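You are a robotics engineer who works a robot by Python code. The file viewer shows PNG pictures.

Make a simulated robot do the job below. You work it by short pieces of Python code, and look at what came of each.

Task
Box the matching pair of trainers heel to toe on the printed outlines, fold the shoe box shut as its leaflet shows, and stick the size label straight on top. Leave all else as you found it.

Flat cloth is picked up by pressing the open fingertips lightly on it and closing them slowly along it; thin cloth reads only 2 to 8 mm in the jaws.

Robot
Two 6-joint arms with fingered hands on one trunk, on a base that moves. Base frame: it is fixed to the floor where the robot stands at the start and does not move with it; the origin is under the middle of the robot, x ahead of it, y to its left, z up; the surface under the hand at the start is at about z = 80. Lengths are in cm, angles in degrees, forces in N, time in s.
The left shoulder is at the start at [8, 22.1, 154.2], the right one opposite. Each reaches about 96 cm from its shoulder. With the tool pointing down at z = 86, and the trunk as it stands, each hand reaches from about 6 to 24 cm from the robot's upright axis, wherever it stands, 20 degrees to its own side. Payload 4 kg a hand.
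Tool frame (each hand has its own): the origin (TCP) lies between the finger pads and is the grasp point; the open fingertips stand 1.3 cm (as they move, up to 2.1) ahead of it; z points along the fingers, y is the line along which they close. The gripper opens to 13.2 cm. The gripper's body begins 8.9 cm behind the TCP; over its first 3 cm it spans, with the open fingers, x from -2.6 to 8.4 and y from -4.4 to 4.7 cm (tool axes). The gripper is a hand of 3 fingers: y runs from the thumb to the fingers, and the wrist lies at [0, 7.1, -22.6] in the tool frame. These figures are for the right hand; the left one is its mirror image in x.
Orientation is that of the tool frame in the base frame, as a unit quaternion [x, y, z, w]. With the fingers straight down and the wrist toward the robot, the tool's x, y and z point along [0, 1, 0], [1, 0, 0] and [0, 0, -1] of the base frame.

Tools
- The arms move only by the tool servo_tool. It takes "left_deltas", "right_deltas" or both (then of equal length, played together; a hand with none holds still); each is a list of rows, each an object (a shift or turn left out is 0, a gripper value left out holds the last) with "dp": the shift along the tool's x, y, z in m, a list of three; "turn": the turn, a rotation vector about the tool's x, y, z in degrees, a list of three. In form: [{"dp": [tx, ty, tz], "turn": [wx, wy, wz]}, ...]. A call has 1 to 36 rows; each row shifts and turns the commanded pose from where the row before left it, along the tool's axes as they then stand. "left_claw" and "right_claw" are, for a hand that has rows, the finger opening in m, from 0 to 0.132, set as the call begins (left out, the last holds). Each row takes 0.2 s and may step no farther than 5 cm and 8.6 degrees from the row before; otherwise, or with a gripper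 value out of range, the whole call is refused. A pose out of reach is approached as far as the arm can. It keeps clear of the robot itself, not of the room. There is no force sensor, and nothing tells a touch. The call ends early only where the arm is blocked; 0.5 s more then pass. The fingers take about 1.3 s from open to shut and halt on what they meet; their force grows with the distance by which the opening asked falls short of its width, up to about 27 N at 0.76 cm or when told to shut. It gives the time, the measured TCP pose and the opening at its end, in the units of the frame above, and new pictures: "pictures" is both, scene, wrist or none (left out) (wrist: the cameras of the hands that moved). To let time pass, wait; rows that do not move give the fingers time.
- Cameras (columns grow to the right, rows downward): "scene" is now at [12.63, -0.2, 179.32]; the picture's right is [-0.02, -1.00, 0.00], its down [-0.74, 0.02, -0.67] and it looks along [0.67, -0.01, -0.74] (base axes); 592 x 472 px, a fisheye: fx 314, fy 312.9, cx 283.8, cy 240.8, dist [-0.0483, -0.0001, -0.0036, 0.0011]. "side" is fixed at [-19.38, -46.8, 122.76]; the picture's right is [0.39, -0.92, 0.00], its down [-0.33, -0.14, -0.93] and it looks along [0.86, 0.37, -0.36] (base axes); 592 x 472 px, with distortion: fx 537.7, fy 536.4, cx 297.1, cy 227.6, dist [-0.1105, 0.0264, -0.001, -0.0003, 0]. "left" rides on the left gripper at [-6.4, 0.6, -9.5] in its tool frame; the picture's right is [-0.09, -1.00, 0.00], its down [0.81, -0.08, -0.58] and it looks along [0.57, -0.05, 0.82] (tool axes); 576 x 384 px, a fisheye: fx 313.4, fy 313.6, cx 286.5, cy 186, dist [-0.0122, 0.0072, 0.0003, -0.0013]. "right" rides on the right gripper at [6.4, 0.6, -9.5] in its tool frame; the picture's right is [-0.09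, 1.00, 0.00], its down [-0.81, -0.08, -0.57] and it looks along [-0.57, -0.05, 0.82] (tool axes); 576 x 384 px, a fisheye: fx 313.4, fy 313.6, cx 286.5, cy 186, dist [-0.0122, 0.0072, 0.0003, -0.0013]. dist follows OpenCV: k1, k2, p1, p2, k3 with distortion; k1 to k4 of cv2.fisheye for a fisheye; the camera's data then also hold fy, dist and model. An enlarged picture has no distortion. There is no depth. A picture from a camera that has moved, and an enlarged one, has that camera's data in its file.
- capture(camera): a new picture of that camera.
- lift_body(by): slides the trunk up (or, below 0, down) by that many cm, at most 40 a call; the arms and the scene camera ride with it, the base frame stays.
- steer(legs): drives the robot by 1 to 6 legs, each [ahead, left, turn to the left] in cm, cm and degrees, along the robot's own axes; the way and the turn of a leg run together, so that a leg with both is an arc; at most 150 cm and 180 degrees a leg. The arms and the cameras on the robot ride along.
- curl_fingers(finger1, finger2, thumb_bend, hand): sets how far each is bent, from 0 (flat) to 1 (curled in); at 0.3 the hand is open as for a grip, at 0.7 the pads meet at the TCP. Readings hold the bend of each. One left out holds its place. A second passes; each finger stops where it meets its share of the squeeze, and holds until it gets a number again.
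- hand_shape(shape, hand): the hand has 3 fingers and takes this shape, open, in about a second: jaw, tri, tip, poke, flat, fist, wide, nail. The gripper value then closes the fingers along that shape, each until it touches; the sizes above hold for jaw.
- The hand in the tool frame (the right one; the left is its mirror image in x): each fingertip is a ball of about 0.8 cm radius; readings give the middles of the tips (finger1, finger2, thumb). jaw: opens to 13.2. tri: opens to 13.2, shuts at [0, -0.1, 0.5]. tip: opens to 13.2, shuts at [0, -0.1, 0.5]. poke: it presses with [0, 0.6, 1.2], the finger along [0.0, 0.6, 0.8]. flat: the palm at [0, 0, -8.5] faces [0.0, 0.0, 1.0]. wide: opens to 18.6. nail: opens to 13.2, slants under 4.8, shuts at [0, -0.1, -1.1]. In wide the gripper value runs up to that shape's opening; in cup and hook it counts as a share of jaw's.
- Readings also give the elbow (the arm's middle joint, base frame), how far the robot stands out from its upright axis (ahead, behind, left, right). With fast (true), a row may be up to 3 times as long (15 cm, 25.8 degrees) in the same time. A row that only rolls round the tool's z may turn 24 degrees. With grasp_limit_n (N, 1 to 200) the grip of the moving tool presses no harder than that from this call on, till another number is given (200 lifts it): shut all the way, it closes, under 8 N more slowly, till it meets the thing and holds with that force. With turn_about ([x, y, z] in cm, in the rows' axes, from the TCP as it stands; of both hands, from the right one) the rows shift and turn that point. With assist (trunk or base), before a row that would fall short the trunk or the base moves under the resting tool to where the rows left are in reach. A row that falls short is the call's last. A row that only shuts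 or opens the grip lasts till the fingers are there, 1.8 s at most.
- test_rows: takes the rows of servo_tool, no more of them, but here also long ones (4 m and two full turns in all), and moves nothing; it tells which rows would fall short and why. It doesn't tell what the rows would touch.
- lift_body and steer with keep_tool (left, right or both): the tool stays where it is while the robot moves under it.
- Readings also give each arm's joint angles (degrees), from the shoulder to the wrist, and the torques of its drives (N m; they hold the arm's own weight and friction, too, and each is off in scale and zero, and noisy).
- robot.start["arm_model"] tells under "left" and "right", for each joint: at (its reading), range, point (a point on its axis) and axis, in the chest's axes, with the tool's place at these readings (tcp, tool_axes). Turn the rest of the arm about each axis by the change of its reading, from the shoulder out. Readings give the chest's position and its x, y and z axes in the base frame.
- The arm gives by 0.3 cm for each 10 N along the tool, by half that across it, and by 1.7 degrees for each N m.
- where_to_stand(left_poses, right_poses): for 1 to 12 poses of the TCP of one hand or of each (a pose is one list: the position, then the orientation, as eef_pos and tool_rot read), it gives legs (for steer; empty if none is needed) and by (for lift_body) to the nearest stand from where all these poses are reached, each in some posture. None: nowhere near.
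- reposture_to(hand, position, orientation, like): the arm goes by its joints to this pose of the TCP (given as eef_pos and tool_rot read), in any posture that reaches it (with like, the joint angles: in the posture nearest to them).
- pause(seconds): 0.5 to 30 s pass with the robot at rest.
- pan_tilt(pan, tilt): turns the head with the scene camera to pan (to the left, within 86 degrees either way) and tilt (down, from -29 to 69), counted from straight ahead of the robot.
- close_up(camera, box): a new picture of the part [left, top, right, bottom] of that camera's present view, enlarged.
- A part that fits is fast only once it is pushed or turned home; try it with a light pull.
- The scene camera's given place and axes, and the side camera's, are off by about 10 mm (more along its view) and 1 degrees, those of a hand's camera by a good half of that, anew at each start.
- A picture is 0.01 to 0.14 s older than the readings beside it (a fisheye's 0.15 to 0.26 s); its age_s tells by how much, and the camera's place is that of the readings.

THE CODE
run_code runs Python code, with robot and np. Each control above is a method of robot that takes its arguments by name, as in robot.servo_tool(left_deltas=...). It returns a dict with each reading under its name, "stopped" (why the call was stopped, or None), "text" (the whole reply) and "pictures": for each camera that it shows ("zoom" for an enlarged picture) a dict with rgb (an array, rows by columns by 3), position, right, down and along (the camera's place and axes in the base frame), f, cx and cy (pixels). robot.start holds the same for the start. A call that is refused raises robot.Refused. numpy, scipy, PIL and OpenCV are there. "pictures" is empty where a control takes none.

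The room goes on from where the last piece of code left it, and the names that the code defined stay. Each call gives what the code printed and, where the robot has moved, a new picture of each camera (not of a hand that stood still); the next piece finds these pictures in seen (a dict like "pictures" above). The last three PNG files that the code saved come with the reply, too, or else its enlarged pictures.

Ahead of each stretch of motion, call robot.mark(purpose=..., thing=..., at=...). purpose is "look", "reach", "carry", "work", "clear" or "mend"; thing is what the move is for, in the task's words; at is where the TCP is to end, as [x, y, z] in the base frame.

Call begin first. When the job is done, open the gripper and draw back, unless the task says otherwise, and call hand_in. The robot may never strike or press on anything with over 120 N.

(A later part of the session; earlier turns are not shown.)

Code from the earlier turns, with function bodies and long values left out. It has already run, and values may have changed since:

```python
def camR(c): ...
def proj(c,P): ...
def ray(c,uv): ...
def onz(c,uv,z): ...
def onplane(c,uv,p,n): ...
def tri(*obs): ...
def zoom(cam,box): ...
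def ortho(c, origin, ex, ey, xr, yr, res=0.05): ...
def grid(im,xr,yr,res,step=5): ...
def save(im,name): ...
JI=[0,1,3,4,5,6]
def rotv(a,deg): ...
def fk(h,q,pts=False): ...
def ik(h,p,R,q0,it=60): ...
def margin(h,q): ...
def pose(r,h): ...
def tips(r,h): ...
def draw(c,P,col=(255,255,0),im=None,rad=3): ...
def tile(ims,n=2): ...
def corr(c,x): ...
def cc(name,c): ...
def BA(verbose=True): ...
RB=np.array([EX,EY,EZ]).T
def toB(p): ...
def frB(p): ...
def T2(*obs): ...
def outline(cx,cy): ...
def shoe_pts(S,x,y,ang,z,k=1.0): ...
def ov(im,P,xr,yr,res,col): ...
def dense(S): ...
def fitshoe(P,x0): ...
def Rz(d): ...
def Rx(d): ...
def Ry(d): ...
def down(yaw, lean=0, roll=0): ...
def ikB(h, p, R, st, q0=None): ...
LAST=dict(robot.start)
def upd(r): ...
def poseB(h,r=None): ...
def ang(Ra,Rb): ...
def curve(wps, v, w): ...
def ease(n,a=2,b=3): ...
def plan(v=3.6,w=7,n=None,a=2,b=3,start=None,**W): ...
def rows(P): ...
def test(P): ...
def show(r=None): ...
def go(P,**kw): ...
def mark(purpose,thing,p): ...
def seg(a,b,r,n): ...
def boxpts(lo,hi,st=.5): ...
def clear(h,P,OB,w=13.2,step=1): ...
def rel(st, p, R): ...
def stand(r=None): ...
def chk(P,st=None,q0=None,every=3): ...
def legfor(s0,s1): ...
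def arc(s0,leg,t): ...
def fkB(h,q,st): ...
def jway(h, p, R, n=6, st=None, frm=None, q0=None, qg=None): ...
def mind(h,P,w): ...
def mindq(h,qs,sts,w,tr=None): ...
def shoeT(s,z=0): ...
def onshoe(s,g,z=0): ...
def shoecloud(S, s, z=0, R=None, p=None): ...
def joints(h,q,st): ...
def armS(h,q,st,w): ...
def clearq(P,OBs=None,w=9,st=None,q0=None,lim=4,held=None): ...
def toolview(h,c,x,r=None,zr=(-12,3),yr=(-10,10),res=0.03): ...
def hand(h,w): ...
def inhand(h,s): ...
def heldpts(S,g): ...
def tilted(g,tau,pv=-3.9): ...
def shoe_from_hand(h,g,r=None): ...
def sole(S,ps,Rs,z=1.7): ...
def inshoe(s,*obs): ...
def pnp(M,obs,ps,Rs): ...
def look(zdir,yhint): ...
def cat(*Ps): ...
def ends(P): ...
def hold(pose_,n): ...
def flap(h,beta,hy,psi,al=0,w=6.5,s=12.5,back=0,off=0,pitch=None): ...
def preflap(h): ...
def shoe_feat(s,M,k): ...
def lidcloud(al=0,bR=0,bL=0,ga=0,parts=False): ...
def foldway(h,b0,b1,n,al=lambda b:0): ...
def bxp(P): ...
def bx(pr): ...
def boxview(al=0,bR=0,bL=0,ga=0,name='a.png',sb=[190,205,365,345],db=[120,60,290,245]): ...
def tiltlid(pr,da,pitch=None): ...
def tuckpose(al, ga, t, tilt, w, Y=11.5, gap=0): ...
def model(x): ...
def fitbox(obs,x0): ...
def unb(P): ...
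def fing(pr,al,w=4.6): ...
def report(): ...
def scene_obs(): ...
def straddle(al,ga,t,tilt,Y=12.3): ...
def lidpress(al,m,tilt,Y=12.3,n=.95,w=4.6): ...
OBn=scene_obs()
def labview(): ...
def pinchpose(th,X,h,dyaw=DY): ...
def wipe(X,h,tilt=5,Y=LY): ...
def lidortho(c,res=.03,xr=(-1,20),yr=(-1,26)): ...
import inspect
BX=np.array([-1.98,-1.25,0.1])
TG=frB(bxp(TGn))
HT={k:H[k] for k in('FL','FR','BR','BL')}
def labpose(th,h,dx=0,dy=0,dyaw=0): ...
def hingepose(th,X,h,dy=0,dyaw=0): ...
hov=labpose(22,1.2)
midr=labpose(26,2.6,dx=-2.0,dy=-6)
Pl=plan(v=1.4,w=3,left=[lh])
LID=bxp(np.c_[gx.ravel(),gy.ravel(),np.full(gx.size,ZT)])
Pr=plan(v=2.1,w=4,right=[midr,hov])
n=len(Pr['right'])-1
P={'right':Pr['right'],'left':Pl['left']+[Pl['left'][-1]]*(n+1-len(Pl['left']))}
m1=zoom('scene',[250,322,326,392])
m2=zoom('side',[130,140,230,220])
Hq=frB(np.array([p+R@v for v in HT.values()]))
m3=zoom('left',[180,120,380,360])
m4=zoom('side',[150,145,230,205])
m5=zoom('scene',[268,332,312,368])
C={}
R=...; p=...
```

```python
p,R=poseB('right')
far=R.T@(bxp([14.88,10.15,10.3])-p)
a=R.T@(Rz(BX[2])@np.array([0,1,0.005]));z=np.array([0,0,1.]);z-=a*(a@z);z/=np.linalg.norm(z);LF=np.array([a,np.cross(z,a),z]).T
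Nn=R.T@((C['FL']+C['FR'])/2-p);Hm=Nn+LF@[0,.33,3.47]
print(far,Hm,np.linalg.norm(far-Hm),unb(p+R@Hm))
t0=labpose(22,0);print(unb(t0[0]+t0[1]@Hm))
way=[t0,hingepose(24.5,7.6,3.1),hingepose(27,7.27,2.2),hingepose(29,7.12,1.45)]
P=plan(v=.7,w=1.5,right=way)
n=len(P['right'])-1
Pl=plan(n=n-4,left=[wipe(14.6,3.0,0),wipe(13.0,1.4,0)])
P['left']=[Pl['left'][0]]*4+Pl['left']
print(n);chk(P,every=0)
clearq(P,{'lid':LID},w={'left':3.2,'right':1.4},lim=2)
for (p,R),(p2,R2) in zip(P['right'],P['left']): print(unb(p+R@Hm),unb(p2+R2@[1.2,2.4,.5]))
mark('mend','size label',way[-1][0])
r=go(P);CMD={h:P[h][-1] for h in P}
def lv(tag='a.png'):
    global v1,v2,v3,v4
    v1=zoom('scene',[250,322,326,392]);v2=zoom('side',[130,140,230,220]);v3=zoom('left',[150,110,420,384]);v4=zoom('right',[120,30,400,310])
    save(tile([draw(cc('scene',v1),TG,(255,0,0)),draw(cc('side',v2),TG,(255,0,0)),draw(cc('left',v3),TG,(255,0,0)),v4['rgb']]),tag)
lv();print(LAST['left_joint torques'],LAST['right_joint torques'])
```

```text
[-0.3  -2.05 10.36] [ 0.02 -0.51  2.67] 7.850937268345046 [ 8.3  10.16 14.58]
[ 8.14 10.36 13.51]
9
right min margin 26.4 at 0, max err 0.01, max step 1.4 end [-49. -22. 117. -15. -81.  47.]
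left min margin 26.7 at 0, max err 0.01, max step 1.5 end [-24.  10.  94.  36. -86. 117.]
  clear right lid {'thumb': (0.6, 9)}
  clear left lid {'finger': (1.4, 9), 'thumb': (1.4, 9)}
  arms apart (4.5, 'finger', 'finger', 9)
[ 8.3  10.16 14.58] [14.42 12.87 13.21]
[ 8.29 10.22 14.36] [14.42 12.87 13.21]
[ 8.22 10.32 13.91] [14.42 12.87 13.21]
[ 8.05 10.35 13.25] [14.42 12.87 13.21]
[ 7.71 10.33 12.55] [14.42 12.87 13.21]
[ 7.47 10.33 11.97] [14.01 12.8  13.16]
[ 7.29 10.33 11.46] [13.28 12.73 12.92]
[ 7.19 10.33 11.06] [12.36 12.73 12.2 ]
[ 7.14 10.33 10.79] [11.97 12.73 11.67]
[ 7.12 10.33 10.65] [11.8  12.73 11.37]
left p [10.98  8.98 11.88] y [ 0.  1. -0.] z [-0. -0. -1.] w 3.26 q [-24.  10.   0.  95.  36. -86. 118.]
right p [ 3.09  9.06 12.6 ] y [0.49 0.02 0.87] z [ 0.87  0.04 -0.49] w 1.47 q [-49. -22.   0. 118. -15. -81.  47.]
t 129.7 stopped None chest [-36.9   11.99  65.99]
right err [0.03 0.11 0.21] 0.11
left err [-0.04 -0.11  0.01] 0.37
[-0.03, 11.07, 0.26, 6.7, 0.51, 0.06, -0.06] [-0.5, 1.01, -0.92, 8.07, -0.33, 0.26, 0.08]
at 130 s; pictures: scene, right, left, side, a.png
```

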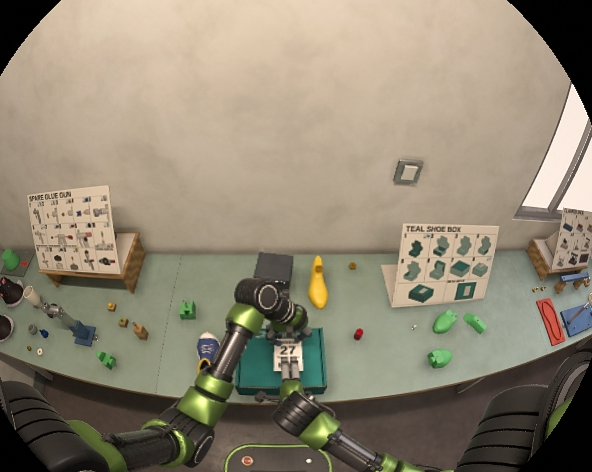

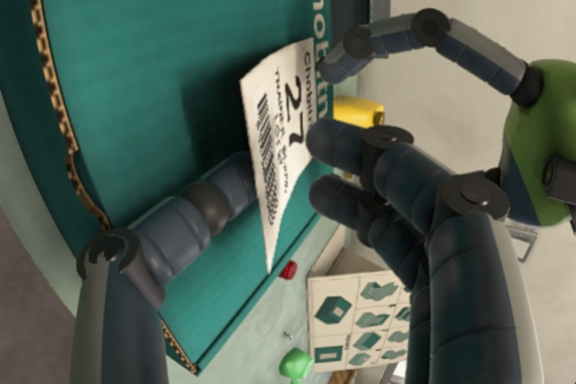

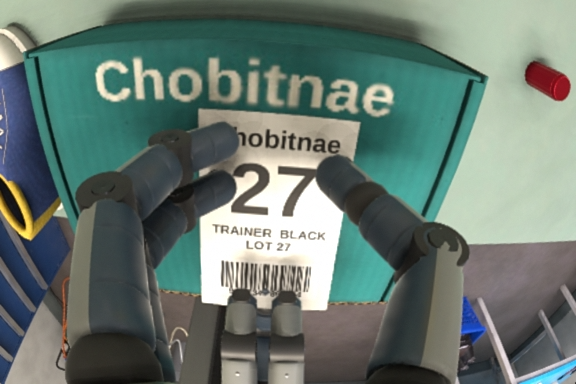

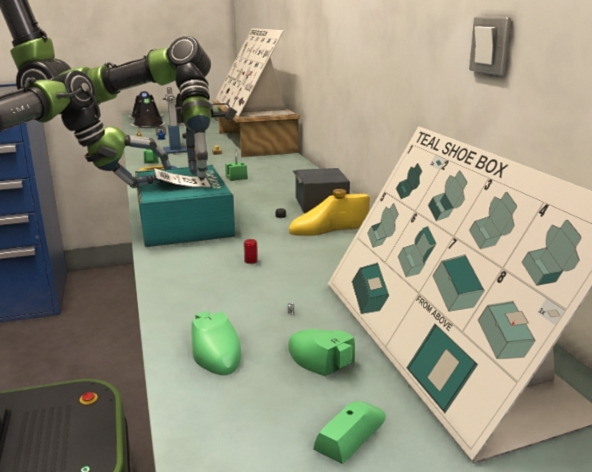

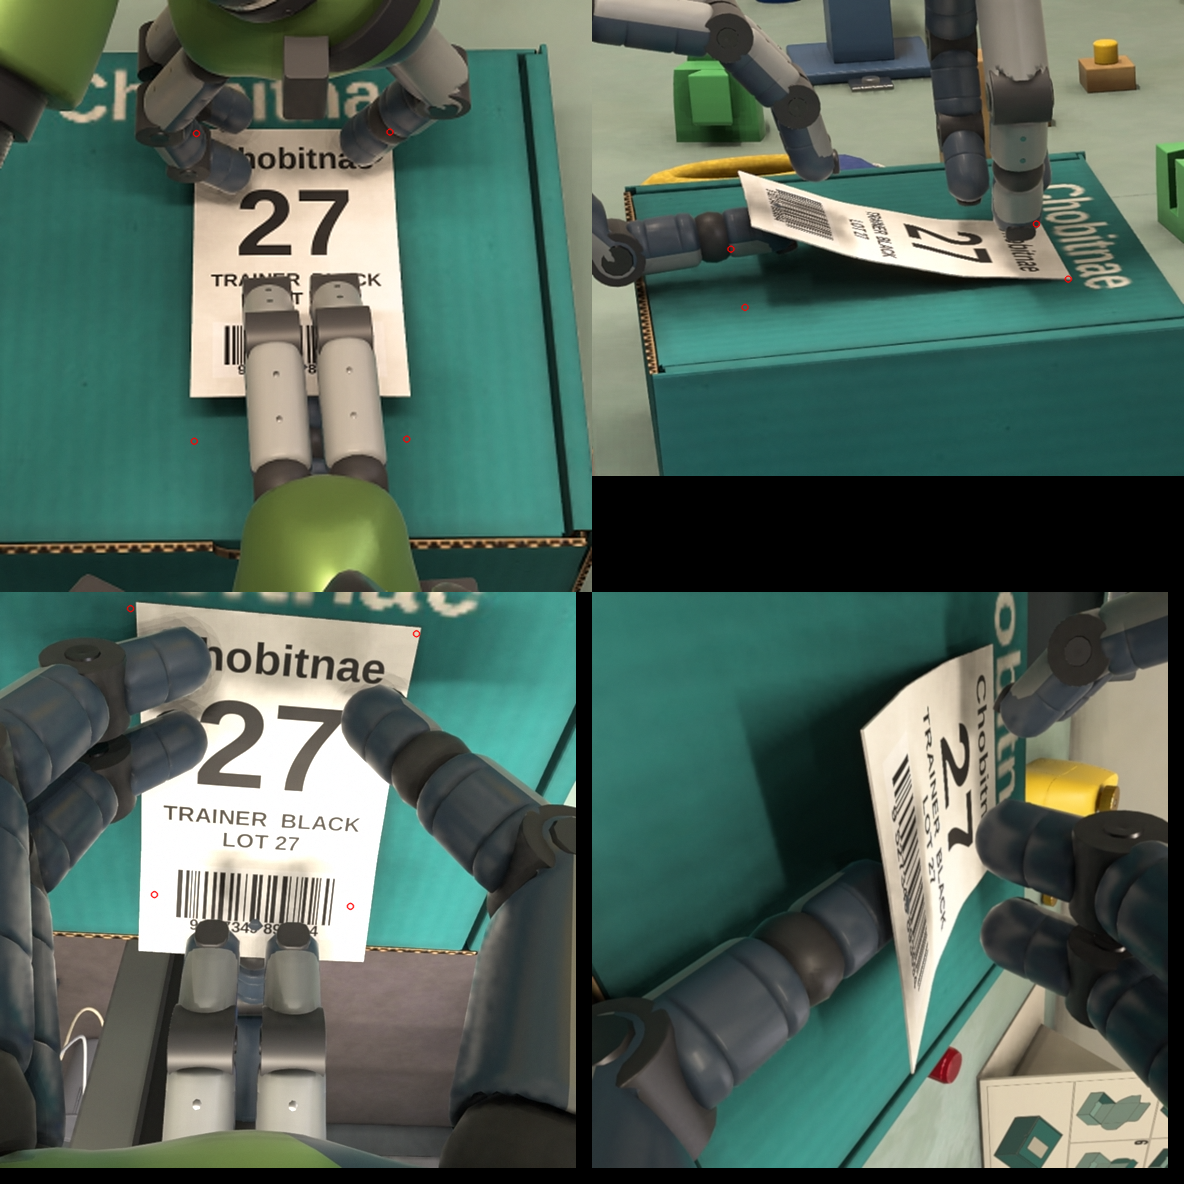

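```python
tq0=np.array(LAST['left_joint torques']);q00=np.array(LAST['left_joint angles'])
g=wipe(12.95,-.55,0)
P=plan(v=.45,w=2,start={'left':CMD['left']},left=[g])
mark('work','size label',g[0])
r=go(P);CMD['left']=g
def force(h,tq0):
    q=np.array(LAST[h+'_joint angles']);p,R,Pj,A=fk(h,q,True)
    J=np.array([np.cross(A[i],p-Pj[i])/100 for i in range(6)])
    d=(np.array(LAST[h+'_joint torques'])-tq0)[JI]
    F=np.linalg.lstsq(J,d,rcond=None)[0]
    return Rz(stand()[2])@F,d
print(force('left',tq0),LAST['left_fingertips'],LAST['left_bend'])
lv()
```

```text
left p [10.89  9.06 10.34] y [ 0.  1. -0.] z [-0. -0. -1.] w 3.38 q [-24.   9.   0.  93.  36. -84. 116.]
right p [ 3.11  9.07 12.58] y [0.49 0.02 0.87] z [ 0.87  0.04 -0.49] w 1.43 q [-49. -22.   0. 118. -15. -81.  47.]
t 131.4 stopped None chest [-37.25  12.11  66.08]
left err [-0.08 -0.03  0.42] 0.42
(array([ 1.57,  0.91, -7.6 ]), array([ 0.73, -3.08, -2.51, -0.88,  0.11, -0.16])) [[-1.27, 2.43, 0.52], [1.2, 2.35, 0.46], [-0.05, -2.56, 0.45]] [0.61, 0.6, 0.6]
at 131 s; pictures: scene, left, side, a.png
```

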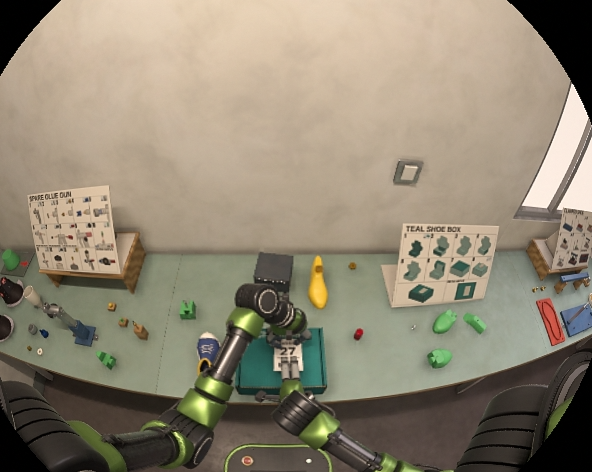

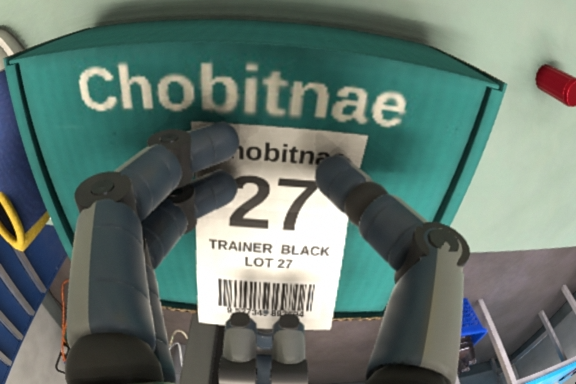

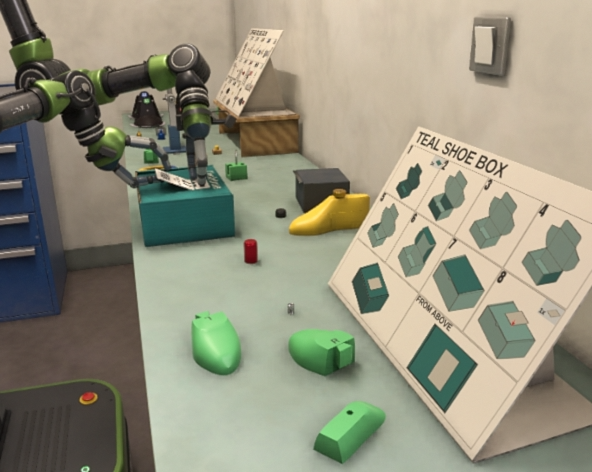

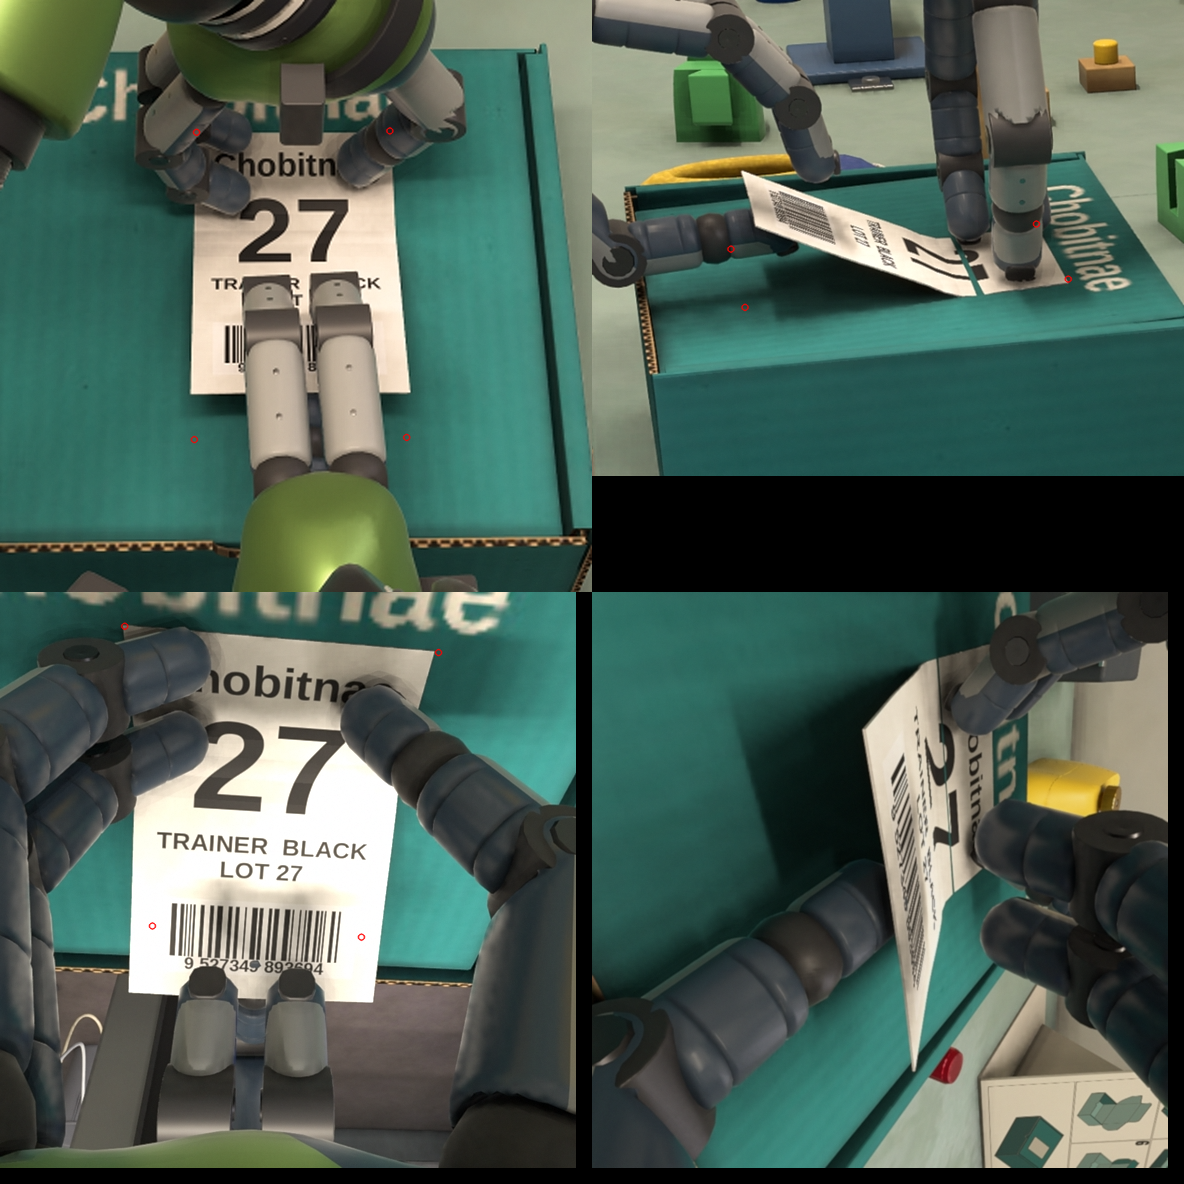

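```python
w1=zoom('side',[134,172,184,222]);w2=zoom('side',[185,170,240,215]);w3=zoom('scene',[295,355,335,400]);w4=zoom('right',[0,0,260,384])
save(tile([w1['rgb'],w2['rgb'],w3['rgb'],w4['rgb']]),'a.png')
```

```text
at 131 s; pictures: a.png
```

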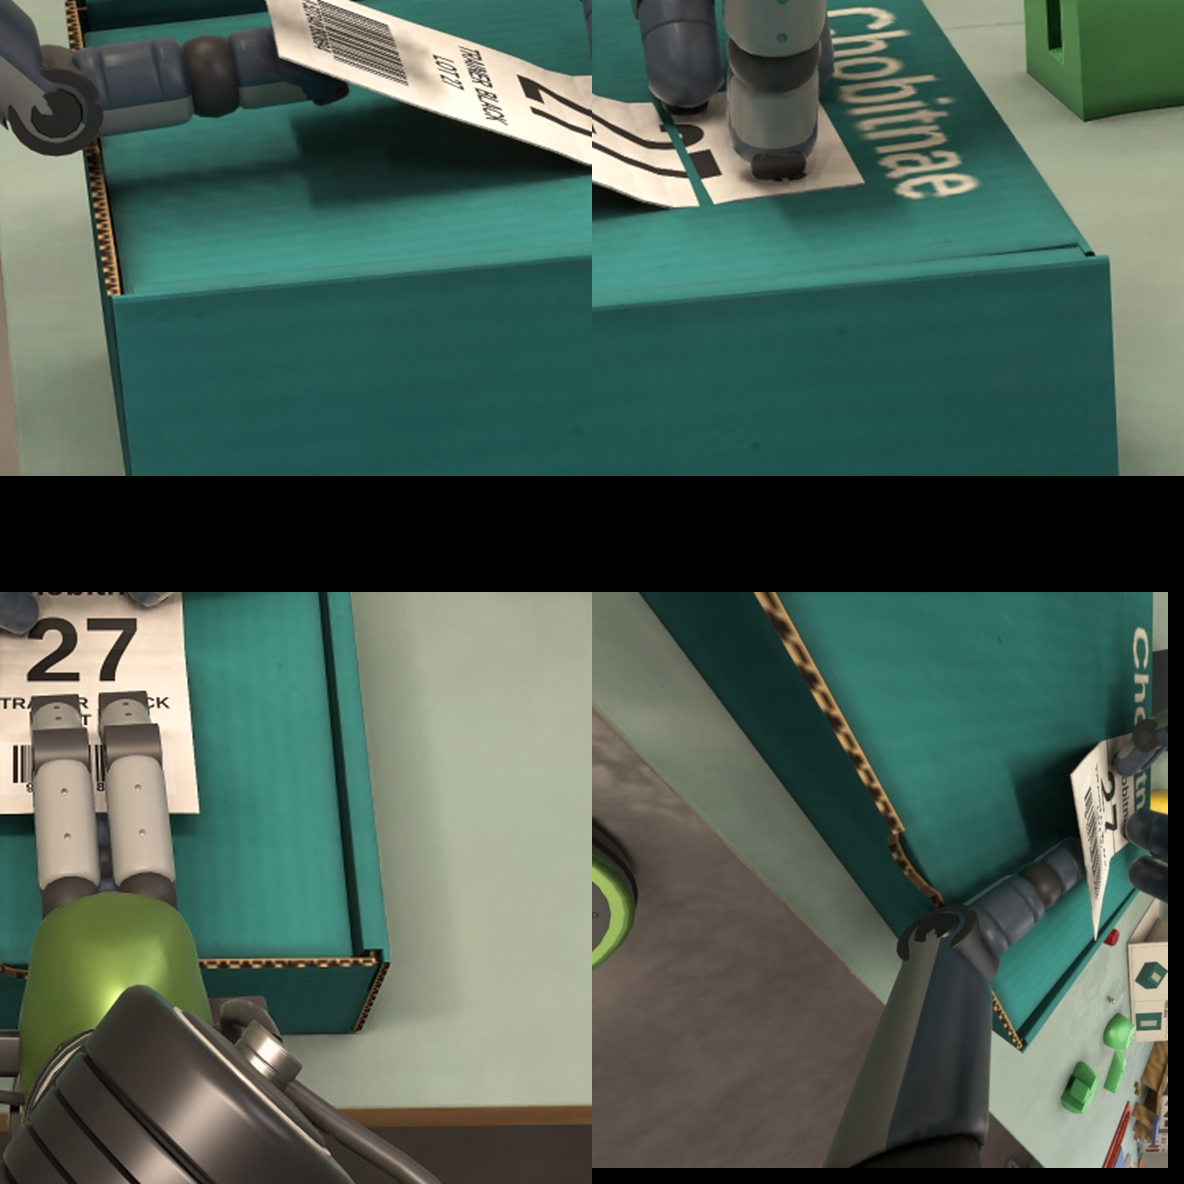

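```python
c=cc('side',v2);c0=cc('side',m2)
ims=[]
for cam in (c0,c):
    # vertical plane through the lid's left edge
    o=frB(bxp([0,23.3,0]));ex=np.array([0,0,1.]);ey=-(RB@Rz(BX[2])@[1,0,0])
    ims.append(grid(ortho(cam,o,ex,ey,(6,11),(-19,1),.02),(6,11),(-19,1),.02,1))
save(np.vstack(ims),'a.png')
```

```text
at 131 s; pictures: a.png
```

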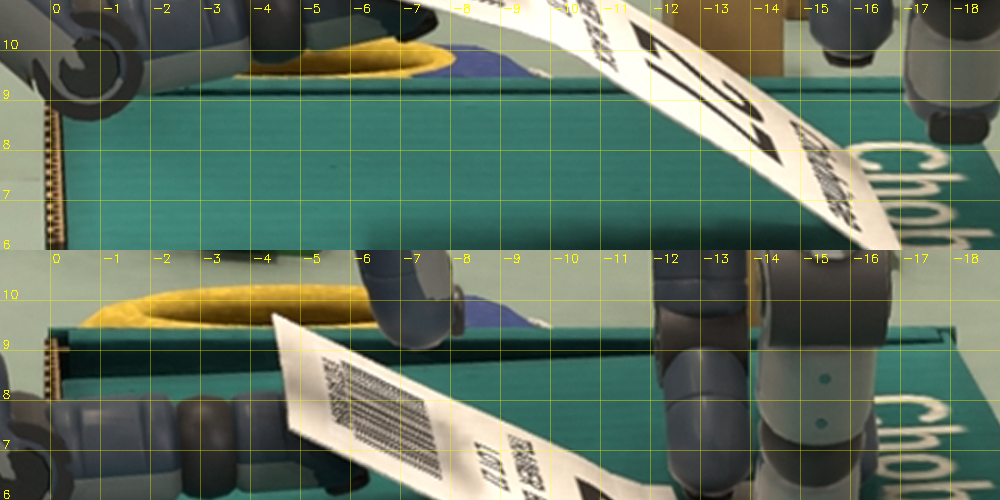

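```python
tqr0=np.array(LAST['right_joint torques'])
g=wipe(12.95,-.95,0)
p,R=CMD['right'];d=Rz(BX[2])@np.array([-np.cos(np.radians(14)),0,np.sin(np.radians(14))])
gr=(p+1.2*d,R)
Pl=plan(n=3,a=1,b=1,start={'left':CMD['left']},left=[g])
Pr=plan(n=6,a=2,b=2,start={'right':CMD['right']},right=[gr])
P={'left':Pl['left']+[g]*5,'right':[CMD['right']]*2+Pr['right']}
print(len(P['left']),len(P['right']))
mark('clear','size label',gr[0])
r=go(P);CMD={h:P[h][-1] for h in P}
print(force('left',tq0),force('right',tqr0),LAST['right_fingertips'])
lv()
```

```text
9 9
left p [10.89  9.02 10.32] y [ 0.01  1.   -0.  ] z [ 0. -0. -1.] w 3.23 q [-24.   9.   0.  93.  36. -84. 116.]
right p [ 1.87  9.01 12.54] y [0.48 0.02 0.88] z [ 0.87  0.04 -0.48] w 1.48 q [-51. -23.   0. 119. -16. -82.  49.]
t 133.7 stopped None chest [-37.27  12.12  66.07]
left err [-0.09 -0.06  0.8 ] 0.6
right err [-0.03  0.06 -0.14] 0.09
(array([  6.18,  -0.53, -18.5 ]), array([ 1.28, -5.27, -5.98, -1.82,  0.4 , -0.44])) (array([-8.03, -0.61,  3.23]), array([-1.31, -1.85,  0.53,  0.62, -0.54, -0.01])) [[1.22, 1.48, 0.55], [-1.15, 1.46, 0.49], [0.06, -1.62, 0.36]]
at 134 s; pictures: scene, right, side, a.png
```

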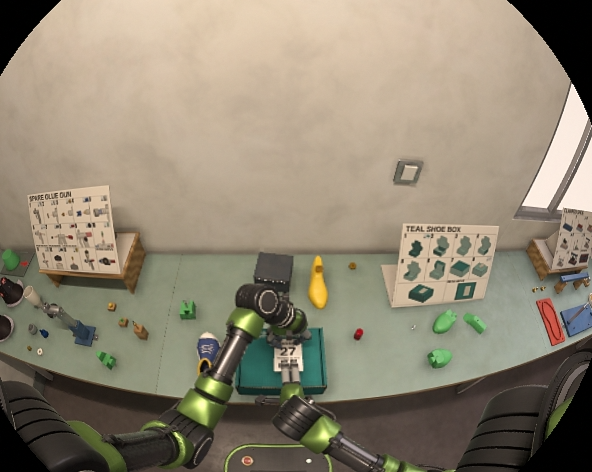

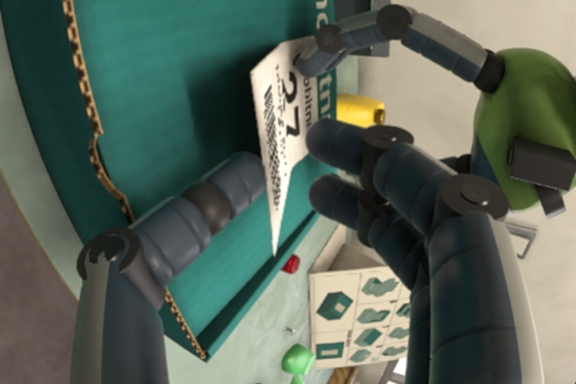

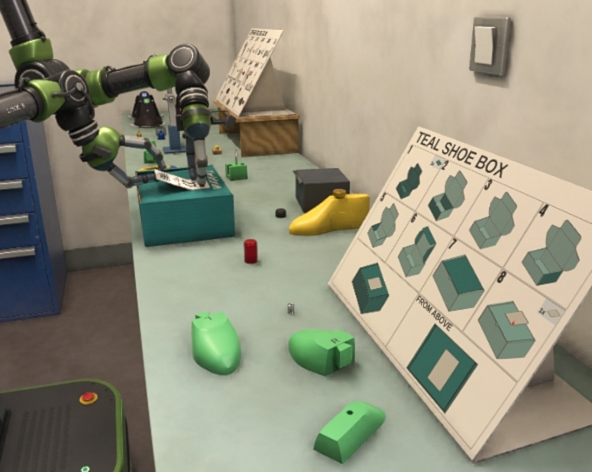

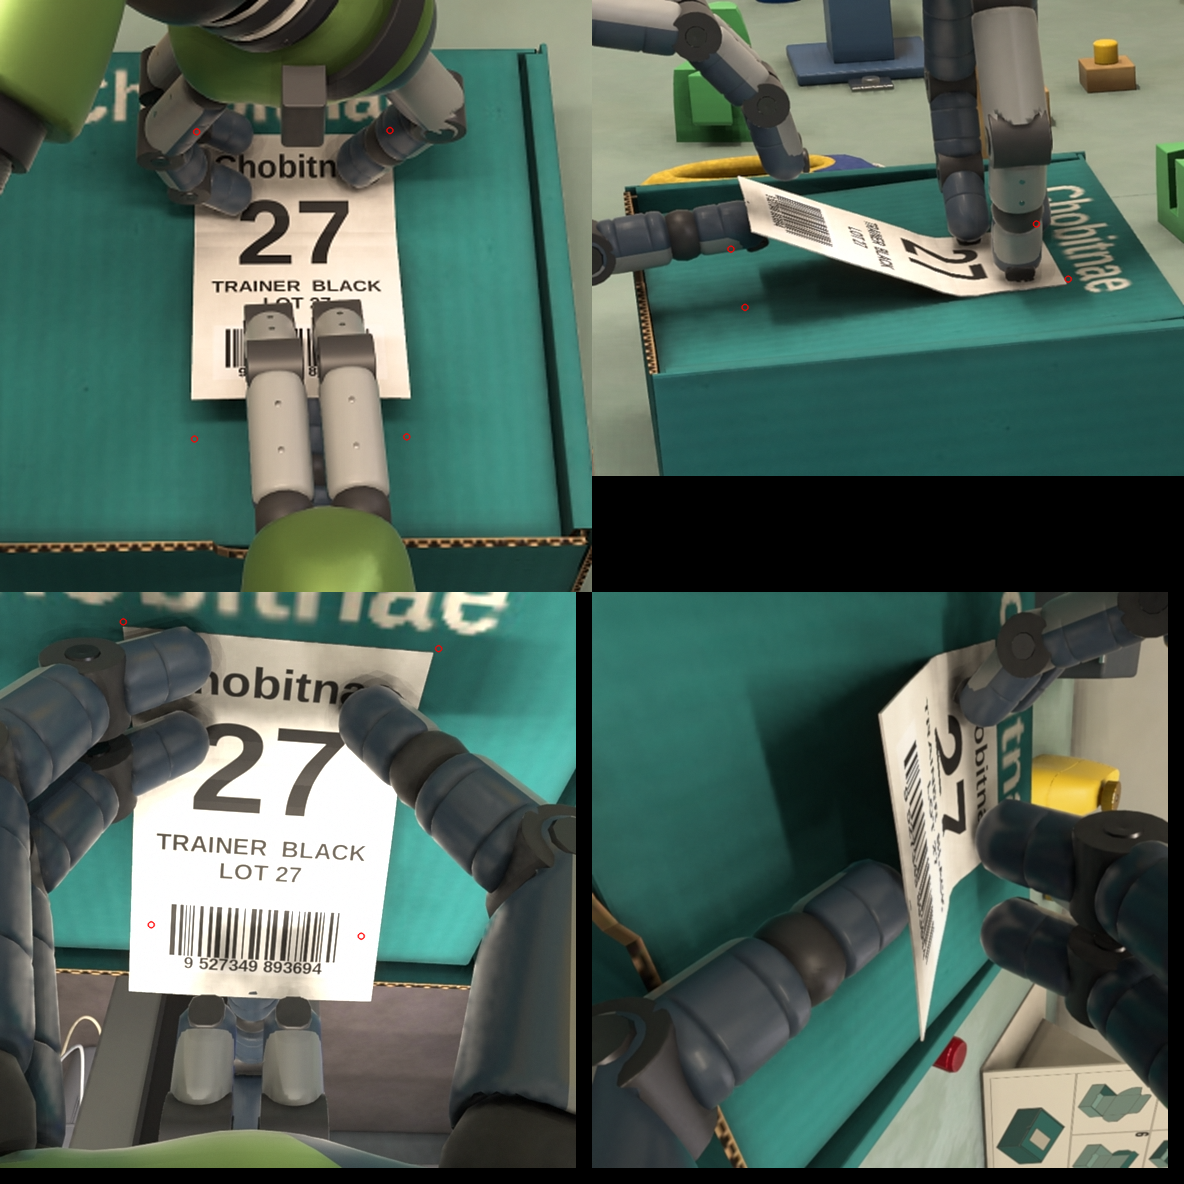

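```python
p,R=CMD['right']
gr=(p+2.2*d,R)
P=plan(n=8,a=3,b=2,start={'right':CMD['right']},right=[gr])
mark('clear','size label',gr[0])
r=go(P);CMD['right']=gr
print(force('left',tq0),force('right',tqr0),LAST['right_fingertips'])
lv()
```

```text
left p [10.9   9.02 10.34] y [ 0.  1. -0.] z [ 0.01 -0.   -1.  ] w 3.07 q [-24.   9.   0.  93.  36. -84. 116.]
right p [-0.38  8.88 13.22] y [0.48 0.02 0.88] z [ 0.87  0.04 -0.48] w 1.48 q [-55. -25.   0. 121. -16. -83.  53.]
t 136.9 stopped None chest [-37.18  12.04  66.05]
right err [-0.14 -0.07  0.01] 0.12
(array([  2.41,   0.57, -15.39]), array([ 0.86, -6.16, -5.41, -1.26, -0.09, -0.14])) (array([ 1.91, -1.74, -0.59]), array([ 1.09, -0.52, -0.21, -0.09,  0.14, -0.05])) [[1.22, 1.48, 0.55], [-1.15, 1.46, 0.49], [0.06, -1.62, 0.36]]
at 137 s; pictures: scene, right, side, a.png
```

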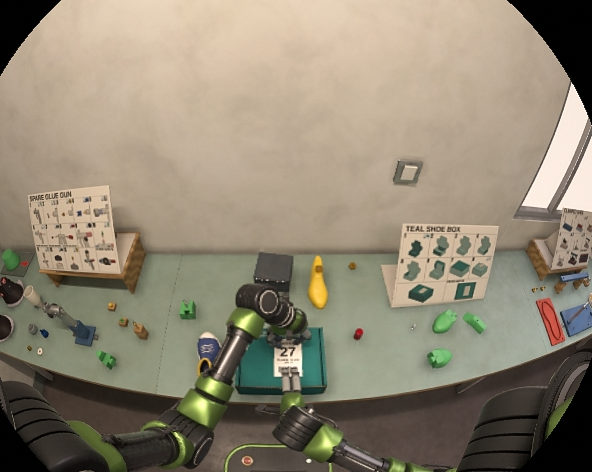

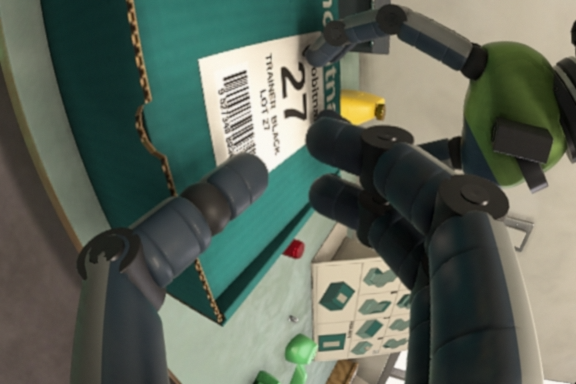

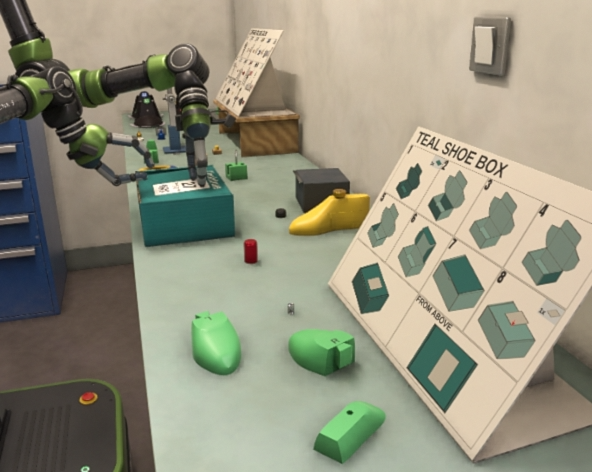

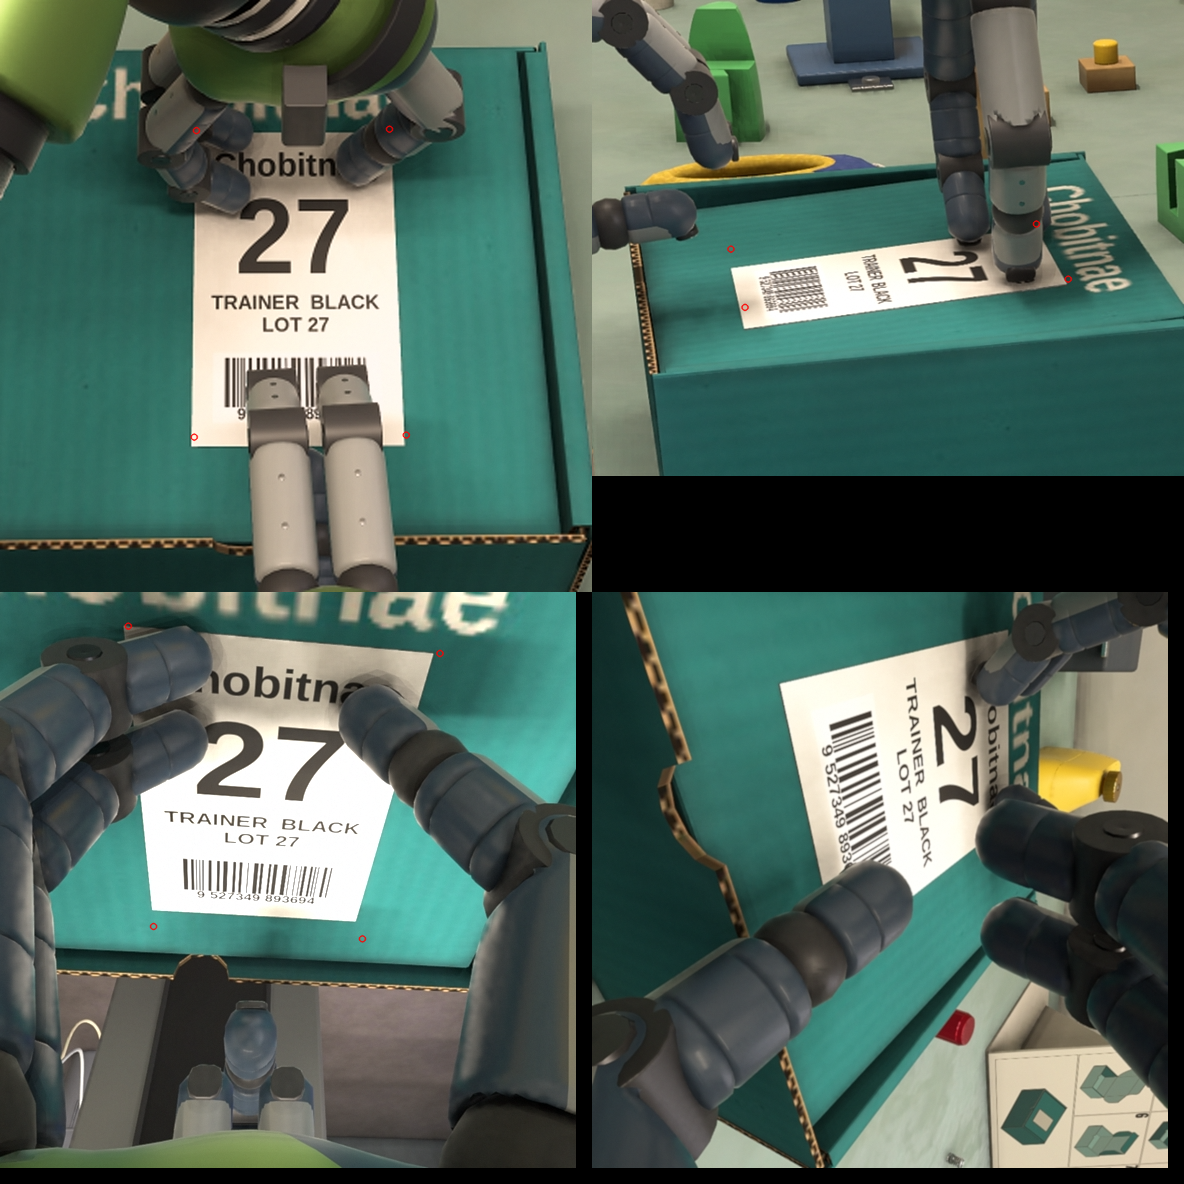

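```python
def seg(a_,way,n,a=1,b=1): return plan(n=n,a=a,b=b,start={'left':a_},left=way)
s0=CMD['left']
p1=wipe(8.85,-.9,3);p2=wipe(5.2,-1.1,3)
A1=seg(s0,[wipe(12.9,.3,.5),wipe(12.2,1.25,1),wipe(9.7,1.3,2.5),wipe(8.87,.45,3),p1],9,2,3)
A2=seg(p1,[wipe(8.83,.3,3),wipe(8.2,1.2,3),wipe(6.0,1.2,3),wipe(5.22,.35,3),p2],9,2,3)
A3=seg(p2,[wipe(5.15,1,3),wipe(5.0,3.5,3)],5,2,2)
PL=cat(A1,{'left':hold(p1,2)},A2,{'left':hold(p2,2)},A3)
n=len(PL['left'])-1
p,R=CMD['right']
gr=(np.array([-3.,-13,27]),Rz(8)@R)
PR=plan(v=3,w=4,start={'right':CMD['right']},right=[(p+[-2.2,-1.5,2.2],R),(np.array([-3.6,-3,22.]),Rz(4)@R),gr])
print(n,len(PR['right']))
P={'left':PL['left'],'right':PR['right']+[gr]*(n+1-len(PR['right']))}
for p,R in P['left']: print(unb(p)-[0,0,10.47],end=';')
print()
chk(P);test(P)
print(type(OBn),list(OBn.keys()) if isinstance(OBn,dict) else None)
clearq({'right':P['right']},{'lid':LID,**OBn},w=1.5,lim=3)
clearq(P,{'lid':LID},w={'left':3.2,'right':1.5},lim=1)
```

```text
27 13
[12.95 10.33 -0.95];[12.94 10.33 -0.54];[12.9  10.33  0.21];[12.29 10.33  1.22];[11.22 10.33  1.28];[ 9.98 10.33  1.3 ];[ 8.98 10.33  0.8 ];[ 8.83 10.33  0.01];[ 8.83 10.33 -0.58];[ 8.83 10.33 -0.9 ];[ 8.83 10.33 -0.9 ];[ 8.83 10.33 -0.9 ];[ 8.82 10.33 -0.51];[ 8.81 10.33  0.2 ];[ 8.26 10.33  1.18];[ 7.23 10.33  1.2 ];[ 6.08 10.33  1.2 ];[ 5.23 10.33  0.52];[ 5.18 10.33 -0.23];[ 5.18 10.33 -0.79];[ 5.18 10.33 -1.1 ];[ 5.18 10.33 -1.1 ];[ 5.18 10.33 -1.1 ];[ 5.17 10.33 -0.59];[ 5.14 10.33  0.43];[ 5.08 10.33  1.97];[ 5.01 10.33  2.99];[ 4.98 10.33  3.5 ];
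left min margin 29.5 at 27, max err 0.01, max step 2.9 end [-30.  -2. 111.  33. -86. 123.]
[[-24, 10, 90, 36, -83, 115], [-25, 8, 95, 36, -85, 117], [-27, 3, 101, 34, -83, 118], [-27, 2, 99, 34, -80, 117], [-27, 2, 100, 34, -81, 117], [-28, 1, 105, 34, -83, 120], [-30, -3, 106, 33, -80, 120], [-30, -3, 104, 33, -79, 119], [-30, -2, 107, 33, -81, 121], [-30, -2, 111, 33, -86, 123]]
right min margin -4.5 at 12, max err 0.01, max step 16.5 end [ 30. -40. 151.  14. -96. -37.]
[[-54, -25, 121, -16, -83, 52], [-56, -31, 130, -16, -86, 52], [-34, -43, 143, -9, -82, 28], [10, -45, 150, 7, -86, -18], [30, -40, 151, 14, -96, -37], [30, -40, 151, 14, -96, -37], [30, -40, 151, 14, -96, -37], [30, -40, 151, 14, -96, -37], [30, -40, 151, 14, -96, -37], [30, -40, 151, 14, -96, -37]]
27 rows; right hand would fall short: row 8, 9, 10, 11, 12 (row 8: joint 3 at its end (1 is at the shoulder); short by 2.4 cm and 1.0 degrees; no clear posture reaches the last pose from here; it does with the base 0.0 cm ahead and 10.0 to the left; it does with the tool turned by [-21.0, -10.0, -19.0] degrees about the base axes; with assist the robot looks for a place from which the rows are in reach)
left fingertips at the last pose, as now bent (base frame): [[71.4, 23.6, 93.9], [69.9, 25.4, 93.8], [67.0, 21.3, 93.9]]
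right fingertips at the last pose, as now bent (base frame): [[49.8, 13.2, 108.5], [48.3, 11.3, 108.4], [47.8, 13.2, 105.8]]
<class 'dict'> ['leaflet', 'wall', 'wood', 'last', 'dispenser', 'green', 'blue', 'red', 'walls', 'bench', 'cap', 'lid', 'label']
Traceback (most recent call last):
  File "code32", line 4, in armS
    p,R,Pj,A=fk(h,q,True);nm,c,rad=hand(h,w)
                                   ~~~~^^^^^
  File "code37", line 5, in hand
    for x in(1.2,-1.2): S+=[('finger',c,r) for c,r in seg((x,2.3,-10),(x,pip,-4.7),.95,7)+seg((x,pip,-4.7),(x,dip,-1.6),.85,5)+seg((x,dip,-1.6),(x,t,.5),.8,4)]
                                                      ~~~^^^^^^^^^^^^^^^^^^^^^^^^^^^^^^^^
  File "code117", line 2, in seg
    def seg(a_,way,n,a=1,b=1): return plan(n=n,a=a,b=b,start={'left':a_},left=way)
                                      ~~~~^^^^^^^^^^^^^^^^^^^^^^^^^^^^^^^^^^^^^^^^
  File "code18", line 30, in plan
    G={h:curve([(start or {}).get(h) or poseB(h)]+[(np.array(p,float),R) for p,R in W[h]],v,w) for h in W}
                                                                             ^^^
TypeError: cannot unpack non-iterable float object
at 137 s; pictures: scene, side
```

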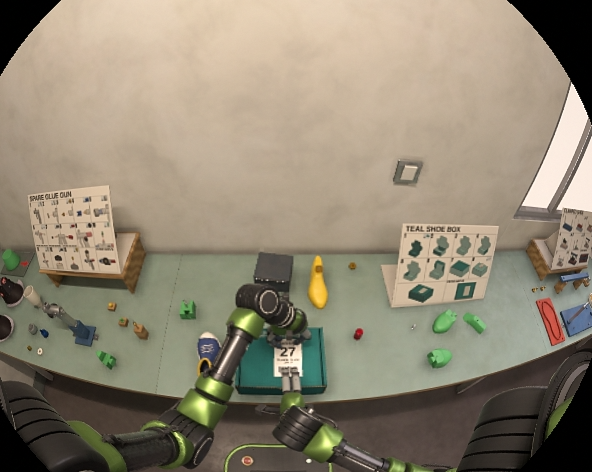

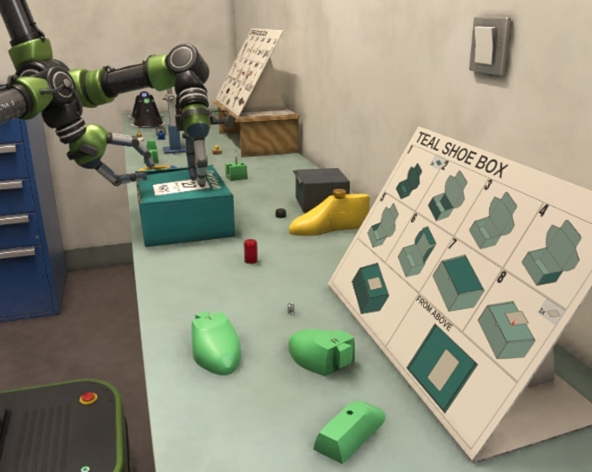

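```python
lseg=seg
def seg(a,b,r,n): return [(np.array(a,float)+(np.array(b,float)-np.array(a,float))*t,r) for t in np.linspace(0,1,n)]
p,R=CMD['right']
gr=(np.array([-1.5,-14,21.]),down(-14,-48))
PR=plan(v=3,w=4,start={'right':CMD['right']},right=[(p+[-1.6,-2.0,2.0],R),(np.array([-2.0,-3,18.5]),down(-5,-56)),gr])
P={'left':PL['left'],'right':PR['right']+[gr]*(n+1-len(PR['right']))}
chk({'right':PR['right']},every=2);test(P)
OB2={k:v for k,v in OBn.items() if k not in('lid','label','walls')}
clearq({'right':P['right']},{'lid':LID,**OB2},w=1.5,lim=3)
clearq(P,{'lid':LID},w={'left':3.2,'right':1.5},lim=1)
clearq({'right':[gr,gr]},{'lid':LID,**OB2},w=13.2,lim=8,q0=chk({'right':PR['right']},every=0))
```

```text
right min margin 3.5 at 11, max err 0.01, max step 10.1 end [   4.  -32.  144.   -1. -104.   10.]
[[-54, -25, 121, -16, -83, 52], [-55, -28, 126, -16, -85, 52], [-45, -33, 133, -13, -87, 45], [-30, -36, 139, -9, -90, 35], [-11, -36, 142, -4, -96, 20], [2, -33, 143, -2, -102, 11]]
27 rows; every row is in reach
left fingertips at the last pose, as now bent (base frame): [[71.4, 23.6, 93.9], [69.9, 25.4, 93.8], [67.0, 21.3, 93.9]]
right fingertips at the last pose, as now bent (base frame): [[50.1, 10.5, 102.2], [48.0, 9.4, 102.2], [48.0, 11.9, 99.9]]
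  clear right lid {'thumb': (1.5, 0)}
  clear left lid {'finger': (-0.7, 19), 'thumb': (-0.8, 0)}
  arms apart (7.2, 'body', 'finger', 0)
right min margin 3.5 at 11, max err 0.01, max step 10.1 end [   4.  -32.  144.   -1. -104.   10.]
at 137 s; pictures: scene, side
```

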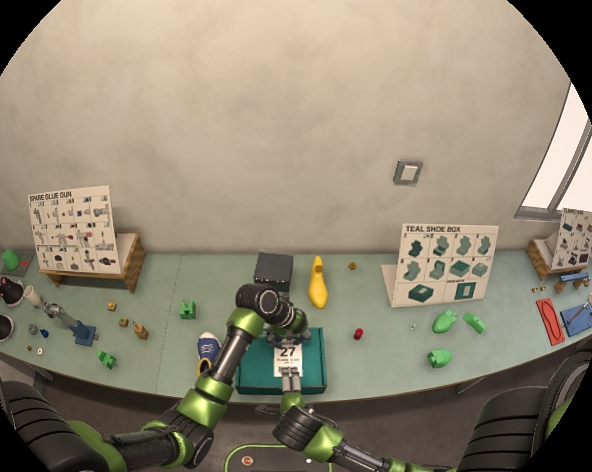

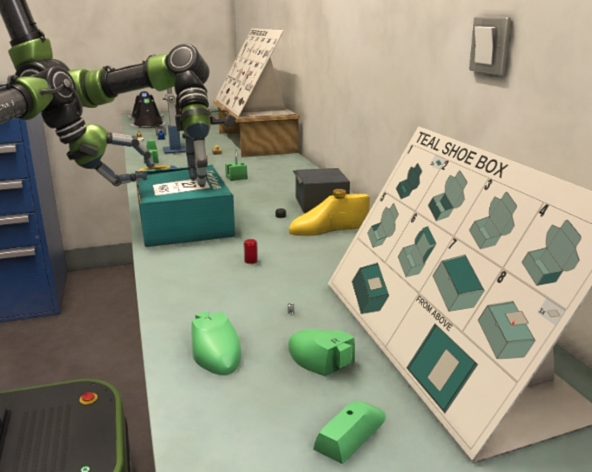

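```python
A1=lseg(s0,[wipe(12.95,.6,.5),wipe(12.2,1.6,1),wipe(9.6,1.6,2.5),wipe(8.87,.7,3),p1],10,2,3)
p,R=CMD['right'];gm=(np.array([-2.0,-3,18.5]),down(-5,-56))
PR=plan(n=10,start={'right':CMD['right']},right=[(p+[-1.6,-2.0,2.0],R),gm])
P={'left':A1['left']+[p1],'right':PR['right']+[gm]}
mark('work','size label',p1[0])
r=go(P);CMD={h:P[h][-1] for h in P}
print(force('left',tq0))
lv()
```

```text
left p [ 6.79  8.93 10.07] y [ 0.  1. -0.] z [ 0.05 -0.   -1.  ] w 3.3 q [-28.   2.   0. 101.  34. -81. 117.]
right p [-2.18 -3.11 18.65] y [ 0.56 -0.05  0.83] z [ 0.83 -0.07 -0.56] w 1.48 q [-34. -37.   0. 139. -10. -89.  38.]
t 139.7 stopped None chest [-37.18  12.03  66.02]
left err [-0.06 -0.15  0.5 ] 0.42
right err [-0.18 -0.11  0.15] 0.13
(array([-2.95,  2.33, -8.34]), array([ 0.14, -6.28, -3.37, -0.44, -0.26, -0.02]))
at 140 s; pictures: scene, right, left, side, a.png
```

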